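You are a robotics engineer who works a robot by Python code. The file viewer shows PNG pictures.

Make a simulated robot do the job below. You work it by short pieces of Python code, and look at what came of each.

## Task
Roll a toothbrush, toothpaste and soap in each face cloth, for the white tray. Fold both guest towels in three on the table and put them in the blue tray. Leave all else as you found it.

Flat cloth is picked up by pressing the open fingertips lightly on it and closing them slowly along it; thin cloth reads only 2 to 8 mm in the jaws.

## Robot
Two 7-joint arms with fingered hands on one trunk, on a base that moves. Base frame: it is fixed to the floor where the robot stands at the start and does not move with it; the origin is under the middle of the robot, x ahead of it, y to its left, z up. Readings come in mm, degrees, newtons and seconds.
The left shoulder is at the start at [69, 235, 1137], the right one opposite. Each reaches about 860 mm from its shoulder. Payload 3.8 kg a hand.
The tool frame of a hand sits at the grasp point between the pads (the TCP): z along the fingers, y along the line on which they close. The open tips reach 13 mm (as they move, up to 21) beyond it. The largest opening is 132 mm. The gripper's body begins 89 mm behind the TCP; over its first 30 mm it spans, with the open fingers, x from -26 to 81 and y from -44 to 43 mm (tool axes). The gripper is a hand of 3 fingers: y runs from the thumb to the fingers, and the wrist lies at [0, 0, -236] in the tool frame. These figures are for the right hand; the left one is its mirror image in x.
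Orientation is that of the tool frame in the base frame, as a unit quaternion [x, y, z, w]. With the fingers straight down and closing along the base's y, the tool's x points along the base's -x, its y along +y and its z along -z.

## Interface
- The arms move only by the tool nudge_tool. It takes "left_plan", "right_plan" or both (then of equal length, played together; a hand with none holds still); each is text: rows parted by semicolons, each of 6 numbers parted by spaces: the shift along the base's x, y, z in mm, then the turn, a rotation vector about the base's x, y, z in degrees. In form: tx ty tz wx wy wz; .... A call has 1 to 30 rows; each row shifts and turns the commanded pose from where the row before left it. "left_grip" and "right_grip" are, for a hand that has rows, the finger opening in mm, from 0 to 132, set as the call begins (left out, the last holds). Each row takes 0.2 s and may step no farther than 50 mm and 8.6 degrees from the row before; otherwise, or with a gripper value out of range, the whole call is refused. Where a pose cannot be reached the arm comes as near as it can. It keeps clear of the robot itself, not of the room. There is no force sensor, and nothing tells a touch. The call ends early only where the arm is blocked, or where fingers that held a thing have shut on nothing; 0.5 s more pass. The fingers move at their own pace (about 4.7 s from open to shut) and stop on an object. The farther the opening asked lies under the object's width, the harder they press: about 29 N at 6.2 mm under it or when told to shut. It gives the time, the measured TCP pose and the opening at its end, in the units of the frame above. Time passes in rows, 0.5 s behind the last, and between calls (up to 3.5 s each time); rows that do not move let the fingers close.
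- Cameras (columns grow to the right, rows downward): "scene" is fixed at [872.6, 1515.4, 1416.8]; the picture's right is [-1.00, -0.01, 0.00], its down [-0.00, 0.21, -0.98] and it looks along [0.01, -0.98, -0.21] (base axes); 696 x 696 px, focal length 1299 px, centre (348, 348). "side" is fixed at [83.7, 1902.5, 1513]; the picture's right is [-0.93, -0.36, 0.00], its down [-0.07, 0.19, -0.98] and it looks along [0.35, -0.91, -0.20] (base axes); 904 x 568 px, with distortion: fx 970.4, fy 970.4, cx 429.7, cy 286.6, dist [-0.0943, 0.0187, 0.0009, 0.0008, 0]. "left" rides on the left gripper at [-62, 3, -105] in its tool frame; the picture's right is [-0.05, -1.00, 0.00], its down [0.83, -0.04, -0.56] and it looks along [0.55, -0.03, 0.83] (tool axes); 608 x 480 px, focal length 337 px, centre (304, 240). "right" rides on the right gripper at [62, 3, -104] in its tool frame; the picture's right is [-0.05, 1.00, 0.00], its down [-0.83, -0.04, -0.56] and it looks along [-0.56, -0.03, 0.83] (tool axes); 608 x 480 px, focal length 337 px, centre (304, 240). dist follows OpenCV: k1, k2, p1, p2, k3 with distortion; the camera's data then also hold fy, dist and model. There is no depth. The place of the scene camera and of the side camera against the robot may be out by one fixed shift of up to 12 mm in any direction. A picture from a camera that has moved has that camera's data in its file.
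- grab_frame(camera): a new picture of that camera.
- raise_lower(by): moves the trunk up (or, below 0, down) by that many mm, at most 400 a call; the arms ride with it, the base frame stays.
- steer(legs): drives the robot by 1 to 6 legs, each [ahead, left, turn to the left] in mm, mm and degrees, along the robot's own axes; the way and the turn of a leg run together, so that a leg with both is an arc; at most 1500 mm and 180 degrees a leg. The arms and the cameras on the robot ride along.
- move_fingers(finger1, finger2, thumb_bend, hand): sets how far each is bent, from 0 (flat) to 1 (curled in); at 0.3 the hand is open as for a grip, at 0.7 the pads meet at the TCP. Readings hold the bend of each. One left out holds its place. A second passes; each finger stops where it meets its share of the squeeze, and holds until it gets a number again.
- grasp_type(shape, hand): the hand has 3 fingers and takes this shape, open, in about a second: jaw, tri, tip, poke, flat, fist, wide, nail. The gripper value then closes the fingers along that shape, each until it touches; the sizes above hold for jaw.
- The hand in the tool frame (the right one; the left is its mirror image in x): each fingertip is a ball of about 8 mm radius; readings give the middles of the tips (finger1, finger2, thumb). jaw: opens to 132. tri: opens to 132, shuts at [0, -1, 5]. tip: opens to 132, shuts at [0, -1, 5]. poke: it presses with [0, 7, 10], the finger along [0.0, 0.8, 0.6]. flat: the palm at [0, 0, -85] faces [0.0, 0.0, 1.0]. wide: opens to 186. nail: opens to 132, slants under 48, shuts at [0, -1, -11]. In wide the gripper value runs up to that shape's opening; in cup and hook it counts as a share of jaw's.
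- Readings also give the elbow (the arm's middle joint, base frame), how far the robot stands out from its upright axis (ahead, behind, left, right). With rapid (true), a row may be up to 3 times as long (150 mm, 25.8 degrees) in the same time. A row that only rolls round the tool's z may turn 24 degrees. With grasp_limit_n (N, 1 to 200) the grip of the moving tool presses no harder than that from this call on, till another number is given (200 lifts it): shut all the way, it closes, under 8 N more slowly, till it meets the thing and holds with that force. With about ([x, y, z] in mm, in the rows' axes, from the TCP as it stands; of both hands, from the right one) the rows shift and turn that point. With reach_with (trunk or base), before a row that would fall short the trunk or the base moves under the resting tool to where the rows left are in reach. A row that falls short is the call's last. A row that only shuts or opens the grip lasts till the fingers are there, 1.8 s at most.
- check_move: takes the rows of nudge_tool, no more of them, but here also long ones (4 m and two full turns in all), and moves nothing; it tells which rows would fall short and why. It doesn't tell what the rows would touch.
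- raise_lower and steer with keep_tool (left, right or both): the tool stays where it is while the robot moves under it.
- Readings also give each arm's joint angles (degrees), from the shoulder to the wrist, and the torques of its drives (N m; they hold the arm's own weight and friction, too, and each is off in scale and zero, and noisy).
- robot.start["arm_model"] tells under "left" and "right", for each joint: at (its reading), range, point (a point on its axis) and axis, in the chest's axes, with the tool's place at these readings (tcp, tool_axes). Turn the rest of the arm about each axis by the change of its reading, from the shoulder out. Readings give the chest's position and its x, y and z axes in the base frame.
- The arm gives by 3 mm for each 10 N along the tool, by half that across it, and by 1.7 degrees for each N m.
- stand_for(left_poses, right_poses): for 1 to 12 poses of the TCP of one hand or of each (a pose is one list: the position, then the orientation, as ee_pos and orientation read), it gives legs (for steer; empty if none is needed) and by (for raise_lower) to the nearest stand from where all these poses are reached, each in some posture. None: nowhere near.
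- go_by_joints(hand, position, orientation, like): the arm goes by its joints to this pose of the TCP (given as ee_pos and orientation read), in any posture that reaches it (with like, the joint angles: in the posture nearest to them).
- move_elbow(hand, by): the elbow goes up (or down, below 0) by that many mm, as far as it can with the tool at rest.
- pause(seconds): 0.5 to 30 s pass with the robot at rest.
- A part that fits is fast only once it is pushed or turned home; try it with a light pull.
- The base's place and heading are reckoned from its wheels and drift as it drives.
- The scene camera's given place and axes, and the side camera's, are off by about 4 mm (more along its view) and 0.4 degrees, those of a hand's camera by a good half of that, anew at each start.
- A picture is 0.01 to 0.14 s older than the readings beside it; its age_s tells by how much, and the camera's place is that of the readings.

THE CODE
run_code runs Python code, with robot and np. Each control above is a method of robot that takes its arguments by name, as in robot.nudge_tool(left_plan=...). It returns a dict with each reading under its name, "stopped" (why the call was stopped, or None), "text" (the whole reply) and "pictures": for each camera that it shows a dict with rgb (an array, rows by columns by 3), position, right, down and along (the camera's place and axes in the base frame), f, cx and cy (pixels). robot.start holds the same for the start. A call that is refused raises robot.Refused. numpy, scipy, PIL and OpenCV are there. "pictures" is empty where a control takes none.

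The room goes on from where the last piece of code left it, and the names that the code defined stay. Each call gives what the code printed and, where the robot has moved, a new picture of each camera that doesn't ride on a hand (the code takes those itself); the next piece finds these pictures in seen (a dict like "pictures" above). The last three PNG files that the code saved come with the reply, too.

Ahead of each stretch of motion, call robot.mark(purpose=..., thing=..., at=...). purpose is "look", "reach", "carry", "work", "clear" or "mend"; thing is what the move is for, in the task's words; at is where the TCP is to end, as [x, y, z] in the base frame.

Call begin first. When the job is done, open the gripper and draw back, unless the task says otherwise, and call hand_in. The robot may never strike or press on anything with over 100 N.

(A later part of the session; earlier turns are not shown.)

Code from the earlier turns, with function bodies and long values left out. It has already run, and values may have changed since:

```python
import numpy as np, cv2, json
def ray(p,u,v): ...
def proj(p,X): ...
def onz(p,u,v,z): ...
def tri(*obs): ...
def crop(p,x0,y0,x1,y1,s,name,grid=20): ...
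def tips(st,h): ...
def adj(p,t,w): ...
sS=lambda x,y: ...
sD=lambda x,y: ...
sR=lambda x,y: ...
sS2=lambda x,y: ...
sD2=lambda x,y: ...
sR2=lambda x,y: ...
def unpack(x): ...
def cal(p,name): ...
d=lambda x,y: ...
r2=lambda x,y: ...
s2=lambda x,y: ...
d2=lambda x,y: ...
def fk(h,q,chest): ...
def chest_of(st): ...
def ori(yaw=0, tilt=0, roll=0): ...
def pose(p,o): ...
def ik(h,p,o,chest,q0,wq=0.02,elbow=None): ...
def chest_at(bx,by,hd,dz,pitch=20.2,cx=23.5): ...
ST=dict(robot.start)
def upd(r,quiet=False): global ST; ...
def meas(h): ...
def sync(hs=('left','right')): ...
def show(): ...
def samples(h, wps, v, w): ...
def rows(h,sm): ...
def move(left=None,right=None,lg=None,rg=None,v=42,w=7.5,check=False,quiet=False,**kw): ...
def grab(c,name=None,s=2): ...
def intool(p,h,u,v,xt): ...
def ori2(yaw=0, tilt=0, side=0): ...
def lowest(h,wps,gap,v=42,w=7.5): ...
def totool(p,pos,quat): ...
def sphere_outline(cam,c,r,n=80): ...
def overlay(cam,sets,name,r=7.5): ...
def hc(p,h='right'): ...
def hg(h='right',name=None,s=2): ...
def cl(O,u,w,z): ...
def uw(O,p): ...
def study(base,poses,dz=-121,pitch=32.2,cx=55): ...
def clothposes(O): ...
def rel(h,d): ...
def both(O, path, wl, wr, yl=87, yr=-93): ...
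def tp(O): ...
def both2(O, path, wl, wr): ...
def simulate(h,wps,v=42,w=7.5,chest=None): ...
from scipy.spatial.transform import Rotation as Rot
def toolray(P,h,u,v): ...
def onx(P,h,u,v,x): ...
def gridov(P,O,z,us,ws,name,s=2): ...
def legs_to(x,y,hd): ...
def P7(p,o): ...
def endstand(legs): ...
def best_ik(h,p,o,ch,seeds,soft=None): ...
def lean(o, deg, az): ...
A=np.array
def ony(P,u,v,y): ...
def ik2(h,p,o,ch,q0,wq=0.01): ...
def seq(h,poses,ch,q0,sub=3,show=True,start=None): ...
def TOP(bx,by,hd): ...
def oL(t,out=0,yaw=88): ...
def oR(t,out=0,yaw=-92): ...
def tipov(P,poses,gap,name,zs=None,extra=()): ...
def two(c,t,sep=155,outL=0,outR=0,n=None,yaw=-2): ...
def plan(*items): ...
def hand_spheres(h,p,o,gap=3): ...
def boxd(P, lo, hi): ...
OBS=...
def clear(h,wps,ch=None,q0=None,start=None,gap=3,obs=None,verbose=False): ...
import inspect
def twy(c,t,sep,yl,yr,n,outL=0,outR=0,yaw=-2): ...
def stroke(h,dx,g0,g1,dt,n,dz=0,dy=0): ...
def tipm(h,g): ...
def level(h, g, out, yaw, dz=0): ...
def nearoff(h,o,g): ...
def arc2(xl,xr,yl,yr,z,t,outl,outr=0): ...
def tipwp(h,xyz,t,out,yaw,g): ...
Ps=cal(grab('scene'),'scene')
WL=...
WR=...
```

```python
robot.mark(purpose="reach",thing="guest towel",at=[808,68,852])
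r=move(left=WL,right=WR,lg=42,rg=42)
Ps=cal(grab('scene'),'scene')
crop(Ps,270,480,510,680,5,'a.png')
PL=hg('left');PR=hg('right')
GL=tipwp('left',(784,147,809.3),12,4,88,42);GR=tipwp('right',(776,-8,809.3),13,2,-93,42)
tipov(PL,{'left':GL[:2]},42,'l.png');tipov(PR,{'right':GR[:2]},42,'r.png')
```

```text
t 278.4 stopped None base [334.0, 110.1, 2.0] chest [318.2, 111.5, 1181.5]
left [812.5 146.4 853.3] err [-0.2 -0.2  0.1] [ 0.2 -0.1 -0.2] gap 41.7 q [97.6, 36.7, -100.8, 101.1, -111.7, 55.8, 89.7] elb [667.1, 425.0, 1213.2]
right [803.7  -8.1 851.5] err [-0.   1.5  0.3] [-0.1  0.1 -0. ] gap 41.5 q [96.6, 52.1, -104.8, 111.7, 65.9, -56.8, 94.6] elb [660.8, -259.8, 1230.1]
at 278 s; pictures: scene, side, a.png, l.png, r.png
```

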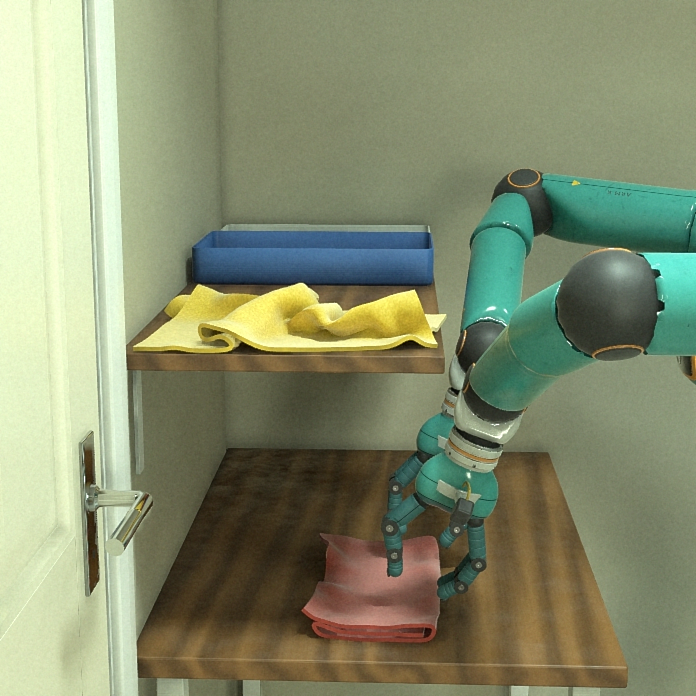

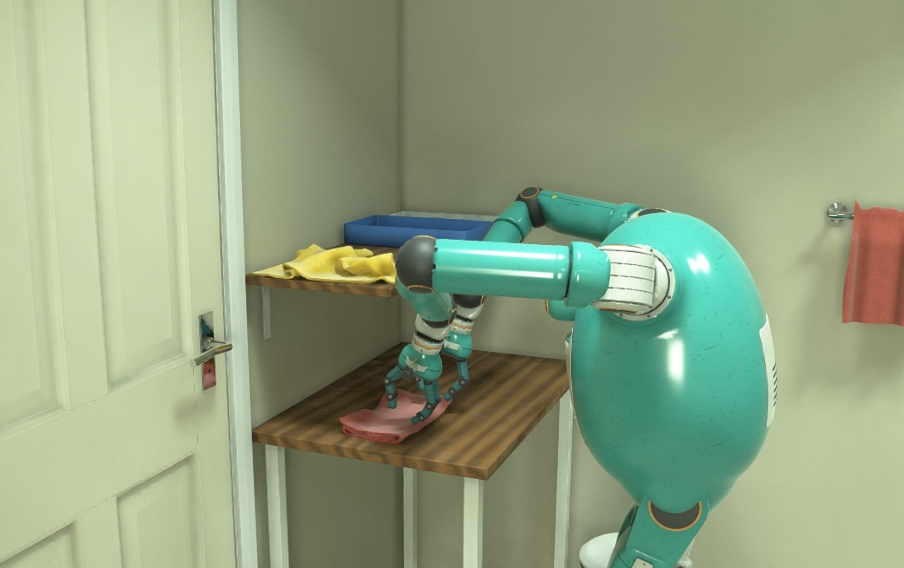

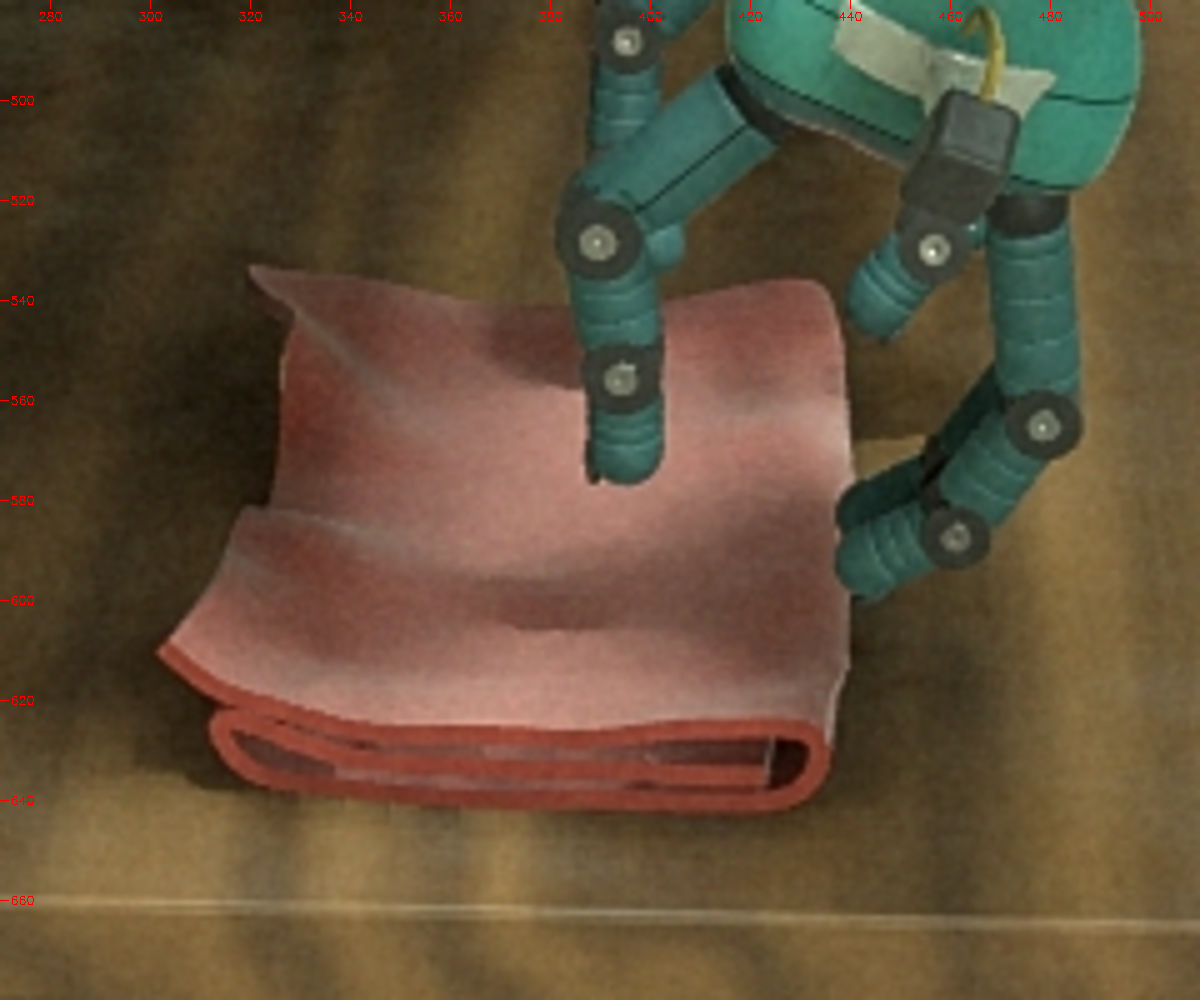

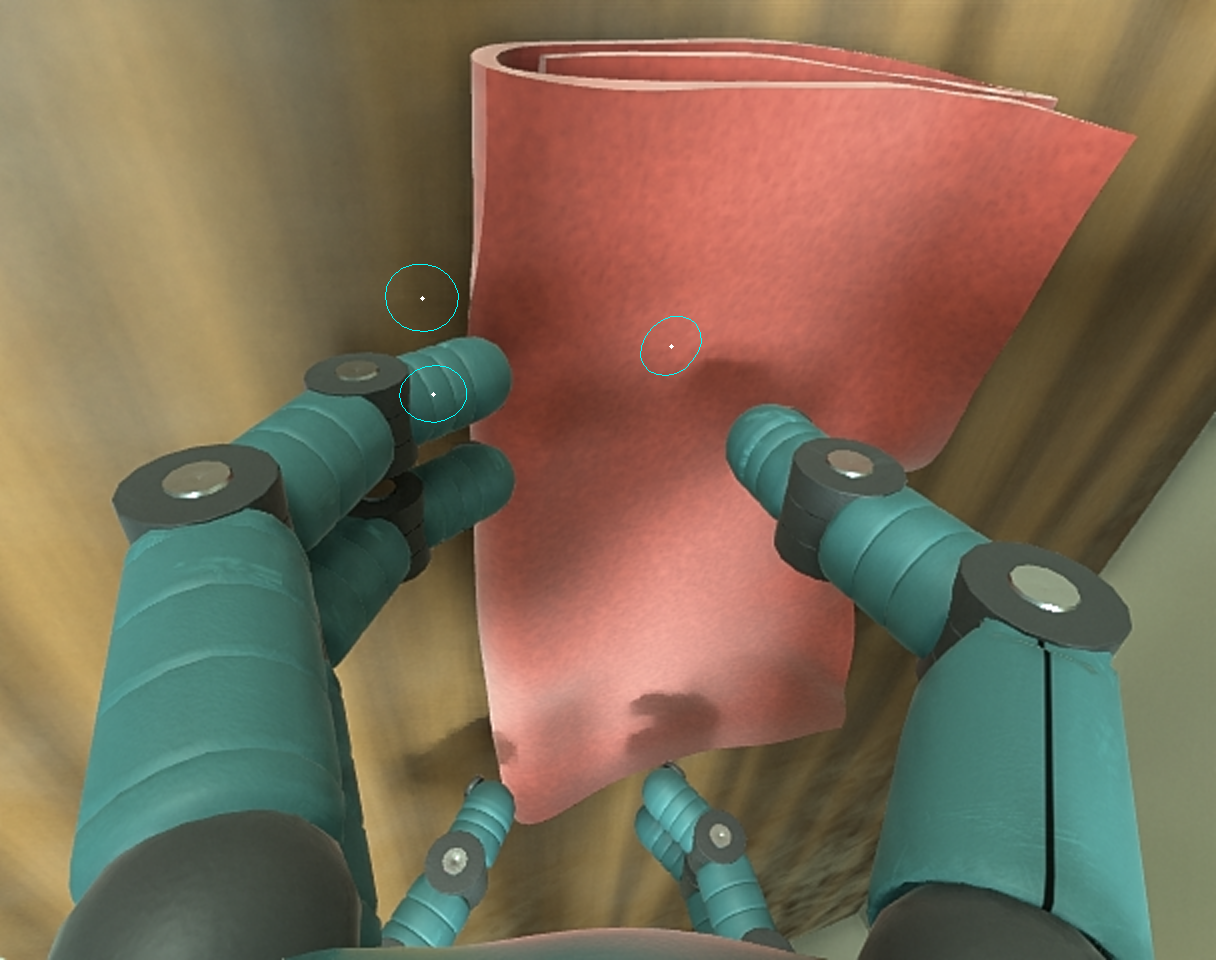

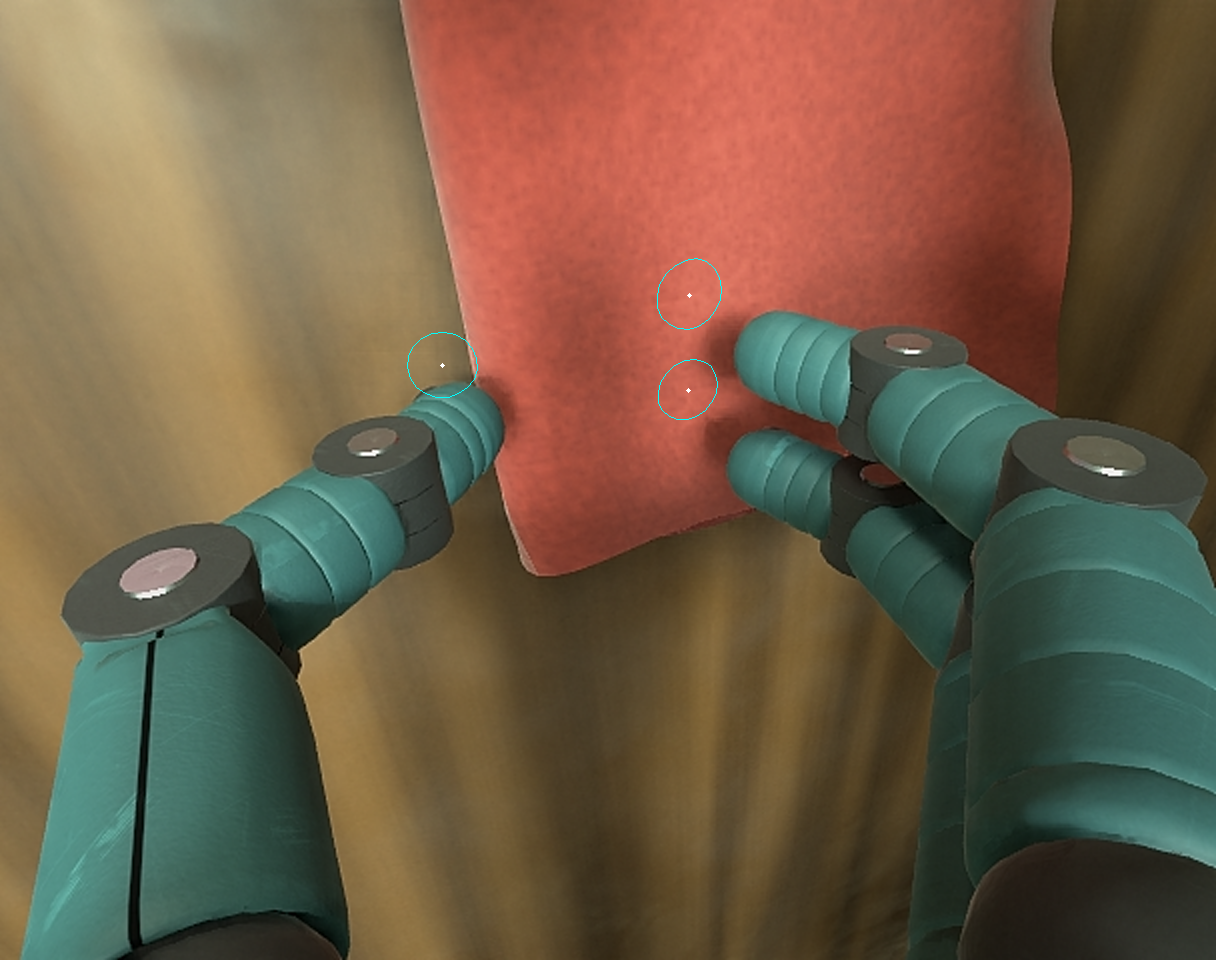

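```python
tl,ol,n=level('left',42,2,87,dz=9); pl=A([784,147,809.3])-n
tr,orr,n=level('right',42,0,-92,dz=8.5); pr=A([775,-9,808.8])-n
print(tl,tr)
WL=[(pl+[0,0,12],lean(ol,4,178),1),(pl,ol,2)];WR=[(pr+[0,0,12],lean(orr,3,178),1),(pr,orr,2)]
clear('left',WL,gap=42);clear('right',WR,gap=42)
robot.mark(purpose="reach",thing="guest towel",at=[808,68,819])
r=move(left=WL,right=WR)
for h in ('left','right'): print(h,np.round(tips(ST,h),1))
```

```text
8.071624116869213 9.62555559402432
  l [812. 146. 831.] step 22/7.7 e 0.0 m 47 [  96.   33. -100.   92. -102.   58.   80.] el [ 672.  407. 1196.] {'shelf': 20, 'table': 10}
  l [812. 146. 819.] step 6/2.0 e 0.0 m 48 [ 94.  31. -99.  87. -97.  59.  74.] el [ 672.  402. 1184.] {'shelf': 14, 'table': 0}
  r [803. -10. 830.] step 21/5.7 e 0.0 m 38 [  95.   49. -105.  106.   73.  -57.   87.] el [ 667. -248. 1218.] {'shelf': 21, 'table': 10}
  r [803. -10. 818.] step 6/1.5 e 0.0 m 42 [  94.   48. -105.  102.   77.  -56.   83.] el [ 669. -244. 1209.] {'shelf': 16, 'table': -1}
t 279.4 stopped None base [334.0, 110.1, 2.0] chest [318.1, 111.2, 1181.6]
left [811.1 145.6 818.6] err [-0.8 -0.1 -0.2] [ 0.2 -0.1  0.1] gap 41.8 q [94.6, 30.9, -99.8, 87.5, -96.4, 58.8, 74.2] elb [673.2, 399.9, 1187.2]
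right [803.9  -8.8 819.3] err [0.6 1.2 1.3] [-0.1 -0.   0.1] gap 41.5 q [93.9, 47.7, -104.7, 101.9, 77.4, -56.6, 82.8] elb [670.0, -243.2, 1210.0]
left [[783.5 158.9 809.3]
 [782.1 135.4 809.6]
 [841.  143.8 819.3]]
right [[834.    1.7 819.1]
 [833.5 -21.6 819.4]
 [775.5  -7.7 810.4]]
at 279 s; pictures: scene, side
```

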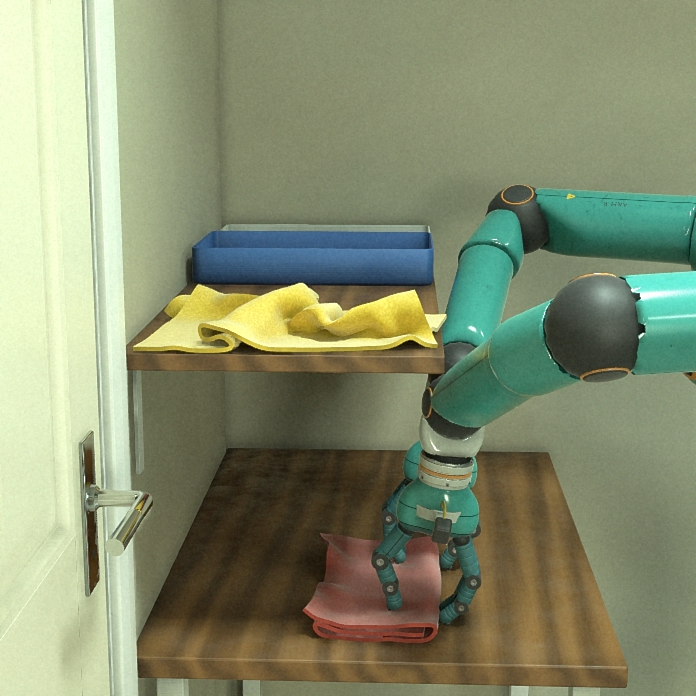

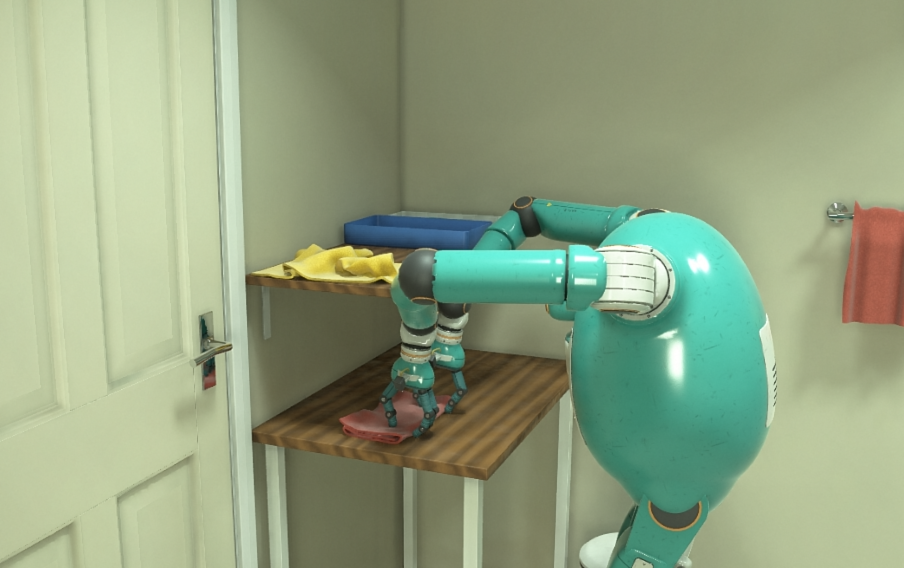

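```python
r=move(left=[(pl+[0,0,-0.8],ol,1),(pl+[0,0,-2],ol,3),(pl+[0,0,-1.5],ol,5)],right=[(pr+[0,0,-1],orr,1),(pr+[0,0,-2],orr,3),(pr+[0,0,-1.5],orr,5)],lg=0,rg=0,grasp_limit_n=7.8)
for h in ('left','right'): print(h,np.round(tips(ST,h),1),ST[h+'_bend'])
Ps=cal(grab('scene'),'scene')
crop(Ps,290,480,530,680,5,'a.png')
PL=hg('left','l.png');PR=hg('right','r.png')
```

```text
t 281.7 stopped None base [334.0, 110.1, 2.0] chest [317.5, 111.2, 1181.4]
left [810.5 145.1 818. ] err [-1.4 -0.6  0.7] [ 0.  -0.2 -0. ] gap 8.3 q [94.5, 30.9, -99.9, 87.6, -96.6, 58.6, 74.3] elb [673.2, 399.9, 1187.2]
right [804.5  -7.2 819.7] err [1.2 2.8 3.2] [-0.  -0.3  0.1] gap 14.6 q [93.9, 47.7, -104.6, 101.9, 77.0, -56.5, 83.1] elb [670.0, -243.2, 1210.0]
left [[807.1 157.1 811.1]
 [808.  133.2 811.8]
 [836.3 143.8 816.2]] [0.71, 0.71, 0.61]
right [[823.7   4.3 816.8]
 [823.2 -20.4 817.6]
 [793.   -6.6 813.8]] [0.63, 0.64, 0.67]
at 282 s; pictures: scene, side, a.png, l.png, r.png
```

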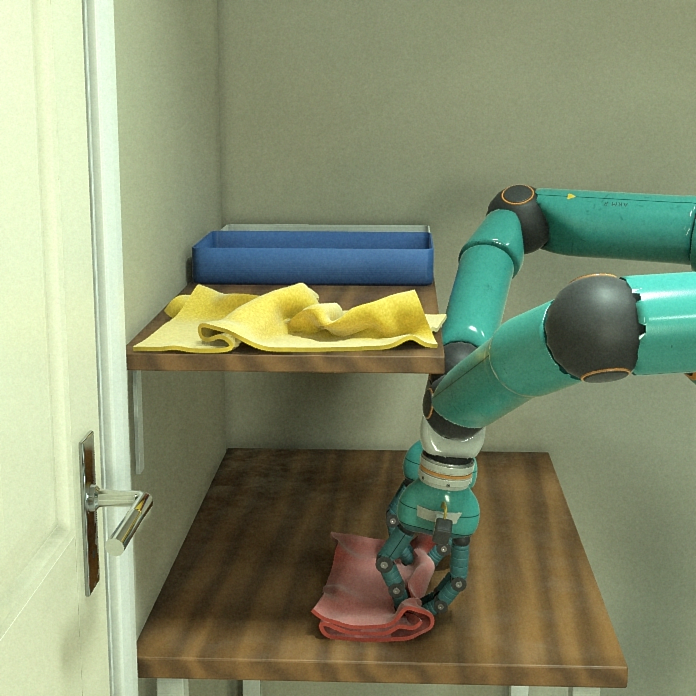

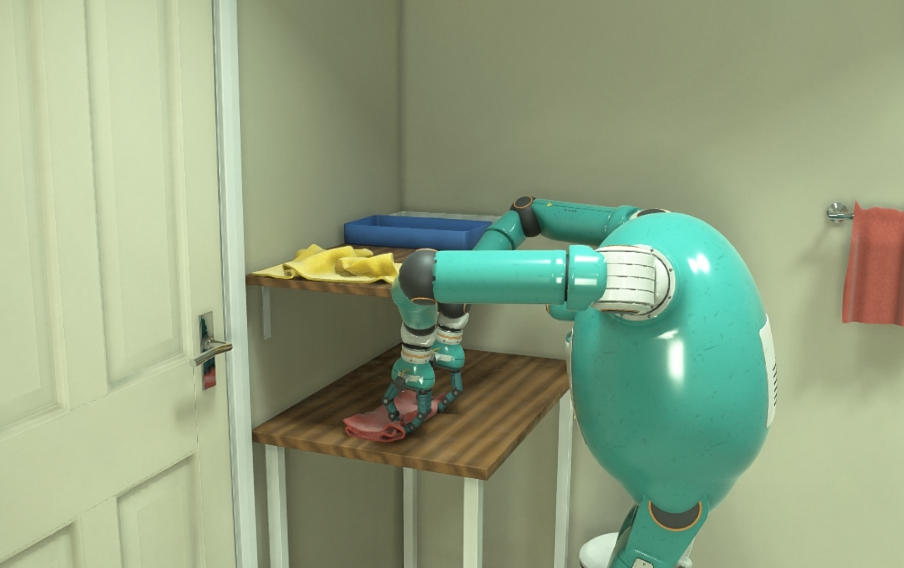

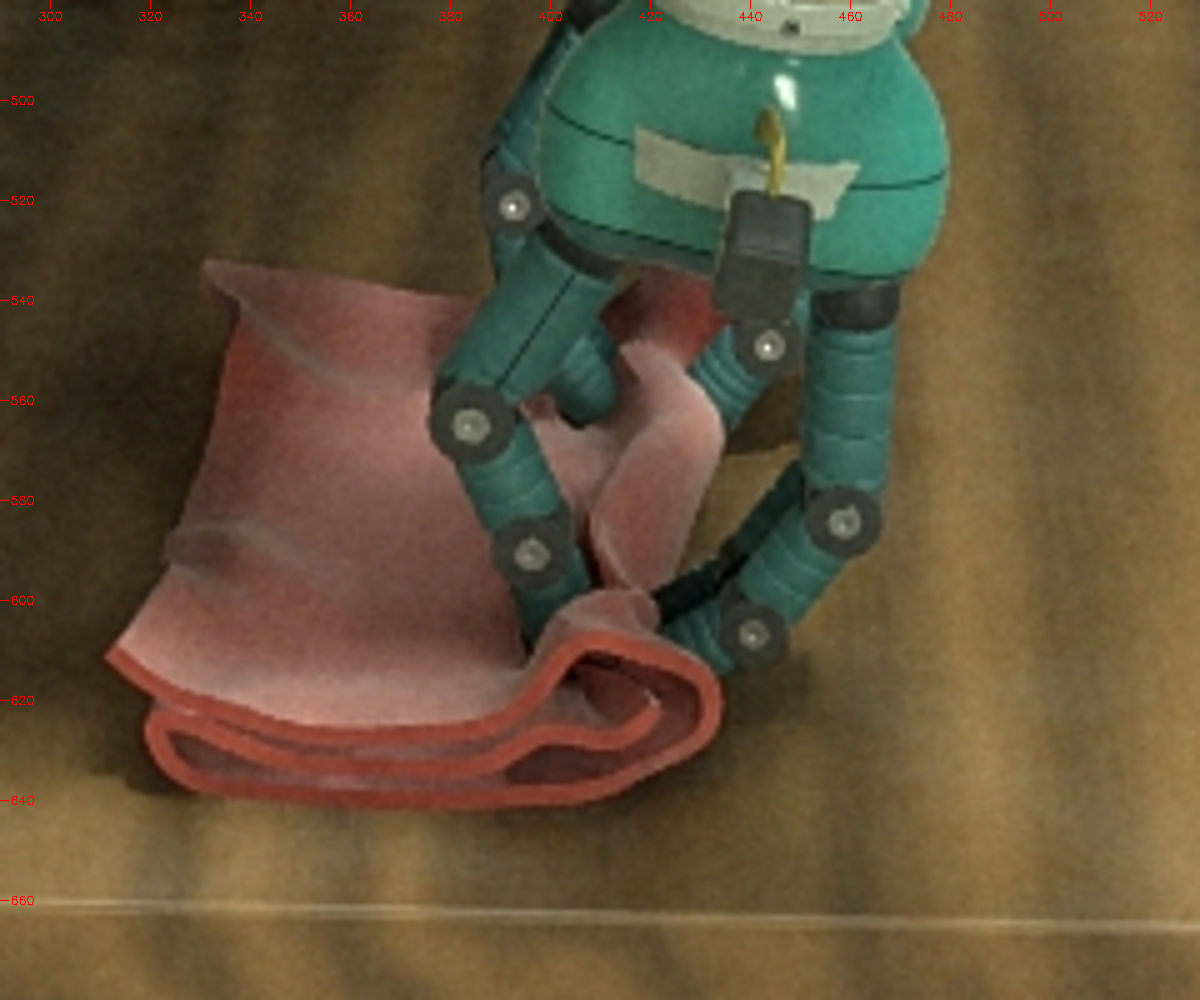

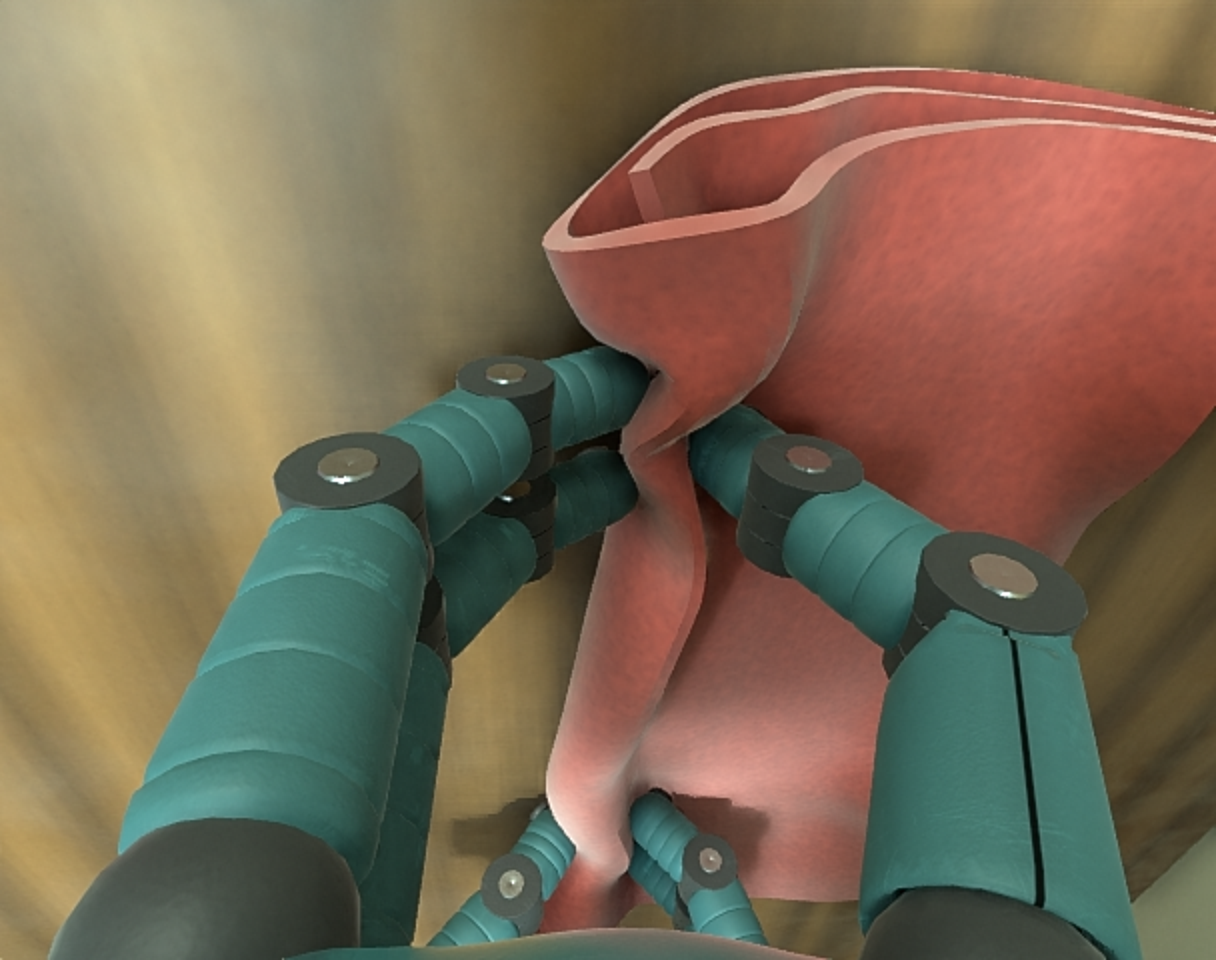

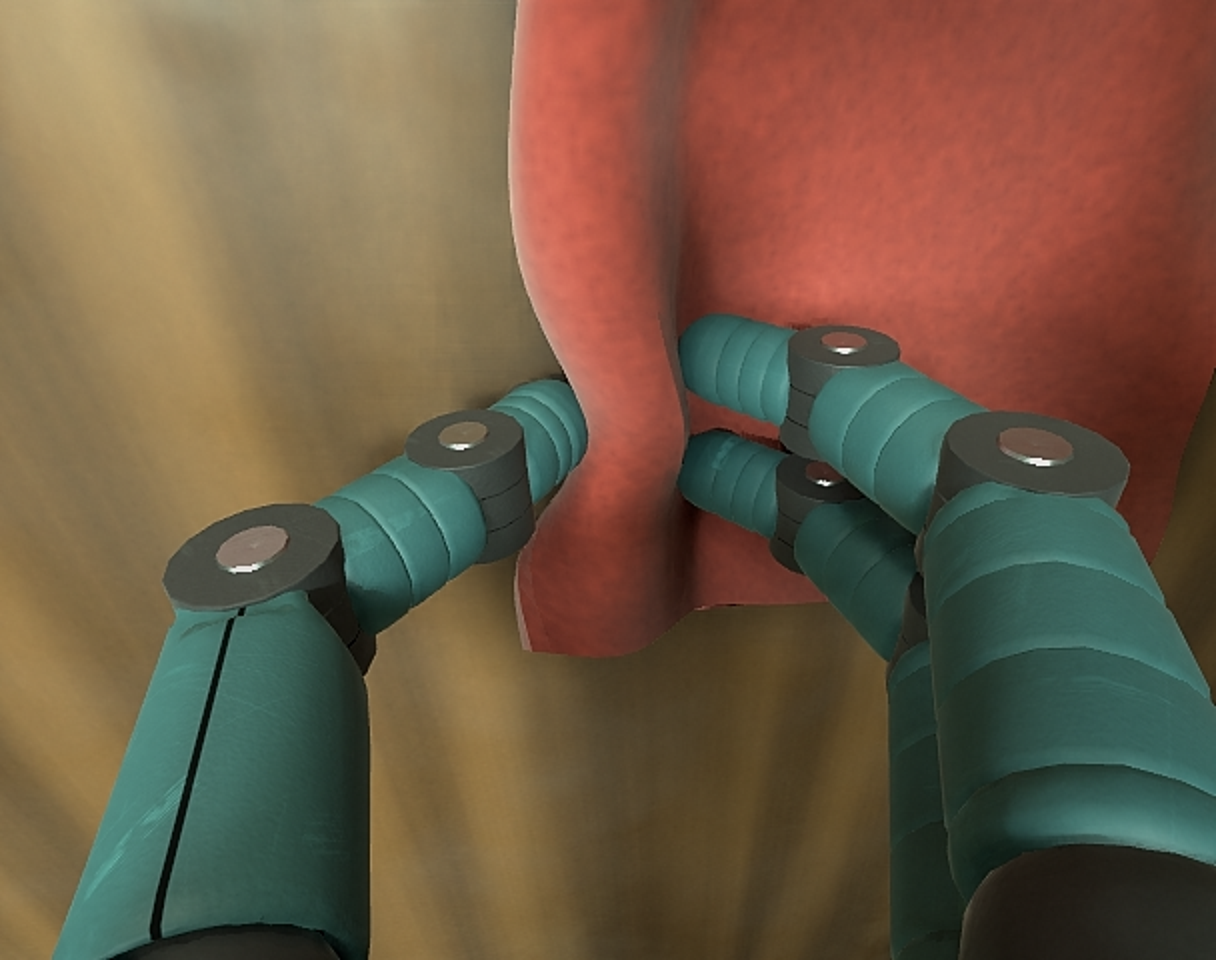

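```python
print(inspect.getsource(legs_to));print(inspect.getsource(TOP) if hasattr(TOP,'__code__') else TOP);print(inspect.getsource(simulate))
def oT(h,tilt,side,rot=-90):
    # table grip turned by rot about z; side>0: wrist toward the (table) -y
    o=lean(lean(ori2(87 if h=='left' else -92,0,0),side,-90),tilt,178)
    return Rot.from_euler('z',rot,degrees=True)*o
for hd in (-30,-38,-45,-52):
    ch=TOP(334,105,hd)
    for h,x in (('left',1010),('right',854)):
        row=[]
        for y,z in ((-295,1335),(-300,1270),(-210,1175)):
            best=[]
            for tilt in ((10,30,45) if h=='left' else (-15,0,15)):
                s_=None
                for side in range(0,62,4):
                    q,e,m,el,wr=ik2(h,A([x,y,z]),oT(h,tilt,side),ch,ST[h+'_joint angles'])
                    if e<1 and m>10: s_=side;break
                best.append(s_)
            row.append(best)
        print(hd,h,row)
```

```text
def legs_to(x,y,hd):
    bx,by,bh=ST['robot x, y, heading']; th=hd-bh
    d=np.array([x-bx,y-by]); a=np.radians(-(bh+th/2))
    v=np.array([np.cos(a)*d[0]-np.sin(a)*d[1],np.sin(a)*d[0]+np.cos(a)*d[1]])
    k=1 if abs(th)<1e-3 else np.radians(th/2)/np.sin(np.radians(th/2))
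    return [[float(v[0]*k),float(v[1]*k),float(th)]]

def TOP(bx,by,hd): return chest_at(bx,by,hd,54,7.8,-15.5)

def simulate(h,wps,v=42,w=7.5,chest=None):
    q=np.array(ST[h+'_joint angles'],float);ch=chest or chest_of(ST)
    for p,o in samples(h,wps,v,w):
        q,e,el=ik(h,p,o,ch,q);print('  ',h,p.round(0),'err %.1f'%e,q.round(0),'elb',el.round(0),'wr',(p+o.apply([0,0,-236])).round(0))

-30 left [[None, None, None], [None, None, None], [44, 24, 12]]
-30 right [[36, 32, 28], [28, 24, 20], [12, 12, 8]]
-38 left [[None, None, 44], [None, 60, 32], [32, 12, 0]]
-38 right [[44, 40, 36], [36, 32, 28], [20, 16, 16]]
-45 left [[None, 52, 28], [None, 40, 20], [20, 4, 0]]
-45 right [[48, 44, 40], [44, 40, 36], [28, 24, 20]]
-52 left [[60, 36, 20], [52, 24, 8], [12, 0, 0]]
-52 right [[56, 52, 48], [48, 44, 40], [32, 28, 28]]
at 282 s; pictures: none, as the robot has not moved
```

```python
for hd in (-38,-42,-46):
    ch=TOP(334,105,hd)
    for h,x in (('left',1008),('right',852)):
        row=[]
        for y,z in ((-235,1335),(-315,1278),(-265,1235),(-212,1178)):
            best=[]
            for tilt in ((40,50) if h=='left' else (25,40)):
                s_=None
                for side in range(0,62,3):
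                    q,e,m,el,wr=ik2(h,A([x,y,z]),oT(h,tilt,side),ch,ST[h+'_joint angles'])
                    if e<1 and m>12: s_=side;break
                best.append(s_)
            row.append(best)
        print(hd,h,row)
```

```text
-38 left [[30, 18], [51, 30], [21, 12], [3, 0]]
-38 right [[30, 27], [27, 21], [18, 15], [15, 12]]
-42 left [[24, 12], [36, 24], [15, 6], [0, 0]]
-42 right [[33, 30], [30, 24], [24, 18], [18, 15]]
-46 left [[18, 9], [27, 15], [9, 0], [0, 0]]
-46 right [[36, 33], [33, 27], [27, 24], [21, 18]]
at 282 s; pictures: none, as the robot has not moved
```

```python
OB2=dict(OBS); OB2.update(tl=([0,-175,1130],[316,-169,1181]),tn=([0,-349,1130],[6,-169,1181]),tf=([310,-349,1130],[316,-169,1181]),tr=([0,-530,1130],[316,-345,1183]),yel=([-12,40,1130],[330,245,1180]))
def pair(c,rot,tl,sl,tr,sr,n=None,sep=154,skew=-3):
    c=A(c,float); a=np.radians(rot+skew); d=A([-np.sin(a),np.cos(a),0])*sep/2
    l=(c+d,oT('left',tl,sl,rot)); r=(c-d,oT('right',tr,sr,rot))
    return (l+(n,),r+(n,)) if n else (l,r)
LIFT=plan(pair((802,68,836),0,14,-2,14,0,1),pair((782,68,868),0,19,-2,19,0,1),pair((755,68,905),0,21,-1,21,1,1),pair((728,68,945),0,23,0,23,2,1),pair((706,67,1035),0,28,0,28,3,2),pair((700,65,1175),-3,38,2,36,6,3),pair((715,55,1338),-10,46,6,40,12,4))
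ql=clear('left',LIFT['left'],obs=OB2);qr=clear('right',LIFT['right'],obs=OB2)
def ride(p,o,b0,b1):
    Rz=Rot.from_euler('z',b1[2]-b0[2],degrees=True); return Rz.apply(p-[b0[0],b0[1],0])+[b1[0],b1[1],0],Rz*o
b0=ST['robot x, y, heading'];b1=(334,105,-42);ch=TOP(*b1)
sL=ride(*LIFT['left'][-1][:2],b0,b1);sR=ride(*LIFT['right'][-1][:2],b0,b1);print(sL[0],sR[0])
EXT=plan(pair((760,-215,1342),-72,47,12,40,22,5),pair((930,-238,1340),-88,48,20,40,32,5),pair((930,-315,1283),-88.6,48,25,40,26,3),pair((930,-275,1238),-88.6,36,18,32,22,3),pair((930,-235,1195),-88.6,22,16,22,20,3))
clear('left',EXT['left'],ch=ch,q0=ql,start=sL,obs=OB2,gap=12);clear('right',EXT['right'],ch=ch,q0=qr,start=sR,obs=OB2,gap=12)
```

```text
l [806. 145. 836.] step 20/5.9 e 0.0 m 46 [  97.   33. -101.   96. -105.   58.   84.] el [ 670.  409. 1202.] {'shelf': 28, 'table': 19, 'yel': 27}
  l [786. 145. 868.] step 38/5.0 e 0.0 m 38 [ 100.   36. -100.  106. -112.   61.   94.] el [ 667.  420. 1224.] {}
  l [759. 145. 905.] step 46/2.2 e 0.0 m 29 [ 104.   38.  -99.  115. -112.   66.  100.] el [ 663.  423. 1251.] {}
  l [732. 145. 945.] step 48/2.2 e 0.0 m 22 [ 108.   40.  -96.  122. -110.   71.  106.] el [ 657.  423. 1280.] {}
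  l [ 710.  144. 1035.] step 46/2.5 e 0.0 m 15 [ 118.   44.  -89.  129. -102.   77.  108.] el [ 634.  429. 1339.] {}
  l [ 708.  142. 1175.] step 47/3.4 e 0.0 m 17 [132.  50. -80. 127. -91.  85. 100.] el [ 585.  441. 1408.] {}
  l [ 732.  130. 1338.] step 41/2.4 e 0.0 m 24 [142.  51. -73. 107. -85.  91.  77.] el [ 545.  435. 1451.] {}
  r [798.  -9. 836.] step 20/4.4 e 0.0 m 36 [  95.   50. -105.  108.   71.  -58.   90.] el [ 665. -251. 1221.] {'shelf': 28, 'table': 20}
  r [778.  -9. 868.] step 38/5.0 e 0.0 m 26 [  98.   53. -104.  118.   64.  -62.   99.] el [ 657. -263. 1239.] {}
  r [751.  -9. 905.] step 46/2.2 e 0.0 m 16 [ 101.   57. -103.  128.   63.  -66.  104.] el [ 647. -276. 1262.] {}
  r [724.  -9. 945.] step 48/2.2 e 0.0 m 8 [ 109.   60. -104.  136.   65.  -66.  109.] el [ 633. -280. 1299.] {}
  r [ 702.  -10. 1035.] step 46/2.5 e 0.0 m 1 [ 148.   58. -129.  143.   75.  -48.  116.] el [ 553. -235. 1446.] {}
  r [ 692.  -12. 1175.] step 47/2.8 e 0.0 m 3 [ 155.   74. -108.  141.   97.  -67.   99.] el [ 490. -306. 1443.] {}
  r [ 698.  -20. 1338.] step 41/1.7 e 0.0 m 17 [153.  77. -86. 120. 110. -87.  85.] el [ 479. -319. 1438.] {}
[ 634.4 -157.4 1338. ] [ 505.2 -241.2 1338. ]
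  l [ 834. -195. 1342.] step 41/2.9 e 0.0 m 40 [126.  62. -75.  89. -90.  75.  31.] el [ 777.  226. 1385.] {}
  l [1007. -239. 1340.] step 36/2.3 e 0.0 m 34 [118.  46. -70.  36. -82.  68. -21.] el [ 772.  137. 1348.] {}
  l [1007. -317. 1283.] step 32/1.5 e 0.0 m 16 [117.  29. -73.  18. -85.  59. -24.] el [ 731.   55. 1321.] {}
  l [1007. -277. 1238.] step 20/4.6 e 3.9 m 9 [117.  29. -82.  11. -72.  71. -36.] el [ 730.   52. 1316.] {}
  l [1007. -237. 1195.] step 20/4.7 e 7.4 m 9 [116.  28. -89.  11. -72.  80. -39.] el [ 732.   49. 1307.] {'shelf': 43, 'tl': 21}
  r [ 686. -235. 1342.] step 36/2.8 e 0.0 m 23 [147.  48. -92.  91.  99. -81.  97.] el [ 297. -256. 1464.] {}
  r [ 853. -237. 1340.] step 33/2.4 e 0.0 m 30 [140.  14. -95.  38.  95. -77.  90.] el [ 447. -153. 1401.] {}
  r [ 853. -313. 1283.] step 32/2.1 e 0.0 m 31 [133.  14. -98.  33.  93. -76.  86.] el [ 463. -176. 1366.] {}
  r [ 853. -273. 1238.] step 20/2.9 e 0.0 m 28 [131.  10. -96.  30.  97. -81.  89.] el [ 476. -163. 1349.] {}
  r [ 853. -233. 1195.] step 20/3.4 e 0.0 m 30 [129.   9. -92.  32. 102. -82.  94.] el [ 481. -166. 1337.] {'tl': 21}
at 282 s; pictures: none, as the robot has not moved
```

```python
LIFT=plan(pair((802,68,836),0,14,-2,14,0,1),pair((784,68,868),0,19,-2,18,0,1),pair((762,68,905),0,20,-2,18,0,1),pair((744,68,948),0,20,-2,16,-2,1),pair((737,70,1040),0,21,-2,14,-4,2),pair((737,70,1180),-2,28,0,22,-2,3),pair((745,58,1340),-10,42,6,36,10,4))
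ql=clear('left',LIFT['left'],obs=OB2);qr=clear('right',LIFT['right'],obs=OB2)
b1=(334,105,-45);ch=TOP(*b1)
sL=ride(*LIFT['left'][-1][:2],b0,b1);sR=ride(*LIFT['right'][-1][:2],b0,b1);print(sL[0],sR[0])
EXT=plan(pair((760,-222,1342),-74,45,14,39,24,5),pair((930,-238,1340),-88,48,22,40,35,5),pair((930,-315,1283),-88.6,48,26,40,29,3),pair((930,-275,1238),-88.6,38,26,32,27,3),pair((930,-235,1195),-88.6,24,26,22,25,3))
clear('left',EXT['left'],ch=ch,q0=ql,start=sL,obs=OB2,gap=12);clear('right',EXT['right'],ch=ch,q0=qr,start=sR,obs=OB2,gap=12)
r=move(**LIFT,check=True)
```

```text
l [806. 145. 836.] step 20/5.9 e 0.0 m 46 [  97.   33. -101.   96. -105.   58.   84.] el [ 670.  409. 1202.] {'shelf': 28, 'table': 19, 'yel': 27}
  l [788. 145. 868.] step 37/5.0 e 0.0 m 38 [ 100.   36. -100.  106. -112.   61.   94.] el [ 667.  420. 1224.] {'yel': 44}
  l [766. 145. 905.] step 43/1.0 e 0.0 m 31 [ 103.   39.  -98.  113. -110.   65.   97.] el [ 662.  427. 1250.] {}
  l [748. 145. 948.] step 47/0.0 e 0.0 m 26 [ 108.   42.  -95.  118. -105.   68.   98.] el [ 654.  434. 1279.] {}
  l [ 741.  147. 1040.] step 46/0.5 e 0.0 m 24 [116.  47. -89. 120. -93.  73.  93.] el [ 631.  447. 1332.] {'shelf': 23, 'yel': 24}
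  l [ 744.  147. 1180.] step 47/2.4 e 0.0 m 30 [129.  51. -81. 114. -82.  82.  85.] el [ 592.  451. 1395.] {'shelf': 24, 'yel': 11}
  l [ 762.  133. 1340.] step 40/3.8 e 0.0 m 25 [141.  50. -76.  99. -83.  90.  69.] el [ 552.  428. 1447.] {'yel': 39}
  r [798.  -9. 836.] step 20/4.4 e 0.0 m 36 [  95.   50. -105.  108.   71.  -58.   90.] el [ 665. -251. 1221.] {'shelf': 28, 'table': 20}
  r [780.  -9. 868.] step 37/4.0 e 0.0 m 27 [  98.   53. -104.  117.   66.  -62.   98.] el [ 658. -262. 1240.] {}
  r [758.  -9. 905.] step 43/0.0 e 0.0 m 20 [ 102.   56. -102.  124.   69.  -65.   99.] el [ 649. -271. 1265.] {}
  r [740.  -9. 948.] step 47/2.8 e 0.0 m 17 [ 108.   58. -100.  127.   78.  -69.   98.] el [ 640. -271. 1293.] {}
  r [ 733.   -7. 1040.] step 46/1.4 e 0.0 m 20 [117.  61. -93. 124.  95. -77.  90.] el [ 618. -273. 1341.] {'shelf': 24, 'yel': 37}
  r [ 730.   -7. 1180.] step 47/2.8 e 0.0 m 24 [131.  66. -85. 120. 106. -87.  86.] el [ 573. -283. 1396.] {'shelf': 25, 'yel': 30}
  r [ 728.  -17. 1340.] step 40/4.3 e 0.0 m 22 [143.  73. -77. 111. 108. -93.  83.] el [ 519. -302. 1428.] {}
[ 642.9 -192.6 1340. ] [ 509.5 -269.6 1340. ]
  l [ 835. -205. 1342.] step 39/2.6 e 0.0 m 38 [128.  63. -77.  88. -89.  77.  30.] el [ 780.  211. 1390.] {}
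  l [1007. -239. 1340.] step 35/2.0 e 0.0 m 45 [118.  54. -74.  47. -84.  66. -14.] el [ 789.  153. 1350.] {}
  l [1007. -317. 1283.] step 32/1.2 e 0.0 m 34 [115.  41. -77.  36. -88.  58. -12.] el [ 767.   84. 1324.] {}
  l [1007. -277. 1238.] step 20/3.3 e 0.0 m 45 [114.  46. -81.  47. -90.  64. -10.] el [ 785.  112. 1321.] {}
  l [1007. -237. 1195.] step 20/4.7 e 0.0 m 42 [114.  47. -85.  48. -90.  73. -14.] el [ 787.  113. 1319.] {'shelf': 42, 'tl': 18}
  r [ 685. -239. 1342.] step 36/2.8 e 0.0 m 29 [141.  46. -83.  89.  94. -84.  98.] el [ 300. -267. 1445.] {}
  r [ 853. -237. 1340.] step 34/2.2 e 0.0 m 32 [138.  14. -87.  40.  88. -76.  90.] el [ 439. -161. 1393.] {}
  r [ 853. -313. 1283.] step 32/2.1 e 0.0 m 32 [131.  13. -90.  34.  87. -75.  85.] el [ 453. -181. 1359.] {}
  r [ 853. -273. 1238.] step 20/2.7 e 0.0 m 35 [129.  12. -88.  38.  90. -77.  93.] el [ 457. -185. 1350.] {}
  r [ 853. -233. 1195.] step 20/3.4 e 0.0 m 34 [127.  11. -85.  40.  94. -78.  98.] el [ 463. -188. 1335.] {'tl': 20}
13 rows: every row is in reach
left fingertips at the last pose, as now bent (base frame): [[764.0, 145.0, 1336.0], [762.0, 121.0, 1333.0], [781.0, 129.0, 1351.0]]
right fingertips at the last pose, as now bent (base frame): [[748.0, -7.0, 1349.0], [744.0, -30.0, 1346.0], [720.0, -14.0, 1330.0]]
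at 282 s; pictures: scene, side
```

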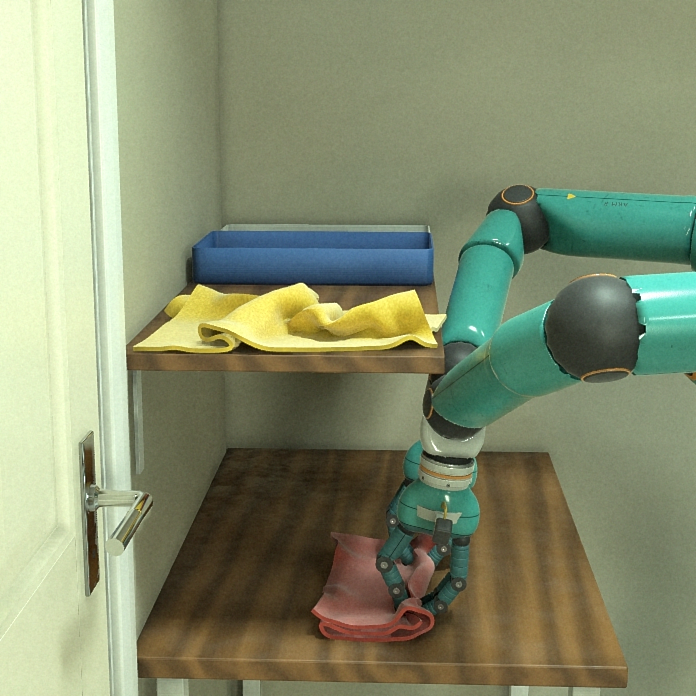

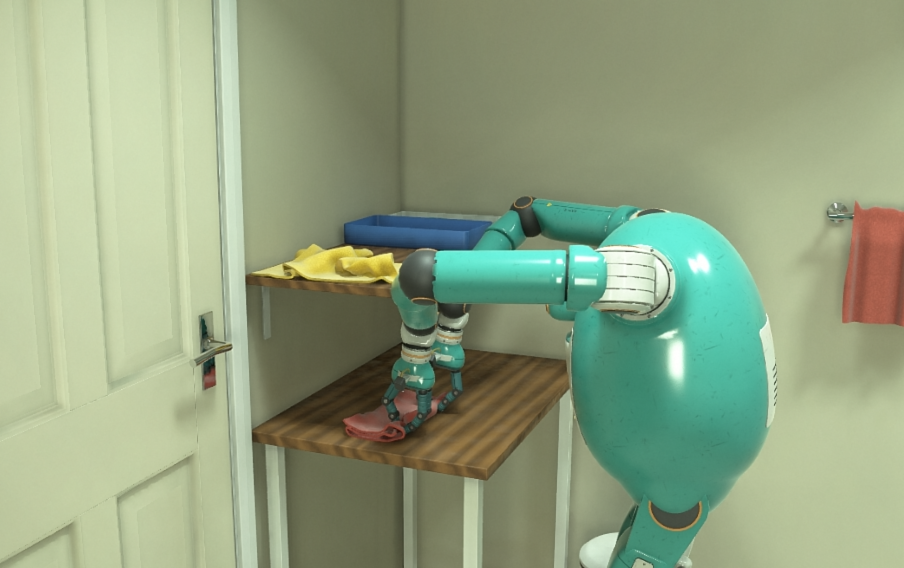

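```python
L1=plan(pair((802,68,836),0,14,-2,14,0,1),pair((784,68,868),0,19,-2,18,0,1),pair((762,68,905),0,19,-2,17,0,1),pair((742,68,945),0,17,-2,14,-2,1),pair((728,69,985),0,15,-2,11,-3,1))
robot.mark(purpose="carry",thing="guest towel",at=[930,-235,1195])
r=move(**L1)
Ps=cal(grab('scene'),'scene')
crop(Ps,380,380,640,680,4,'a.png')
PL=hg('left','l.png');PR=hg('right','r.png')
```

```text
t 283.6 stopped None base [334.1, 110.1, 2.0] chest [318.7, 111.2, 1181.4]
left [732.3 145.9 983.9] err [ 0.3  0.  -1.1] [-0.1  0.1 -0.1] gap 8.2 q [113.1, 44.3, -94.0, 117.8, -93.0, 67.5, 92.9] elb [644.2, 438.1, 1311.0]
right [724.4  -6.3 986. ] err [0.4 1.6 1. ] [0.  0.3 0.1] gap 11.2 q [113.4, 59.2, -98.2, 125.4, 91.3, -71.3, 92.1] elb [631.0, -269.0, 1321.9]
at 285 s; pictures: scene, side, a.png, l.png, r.png
```

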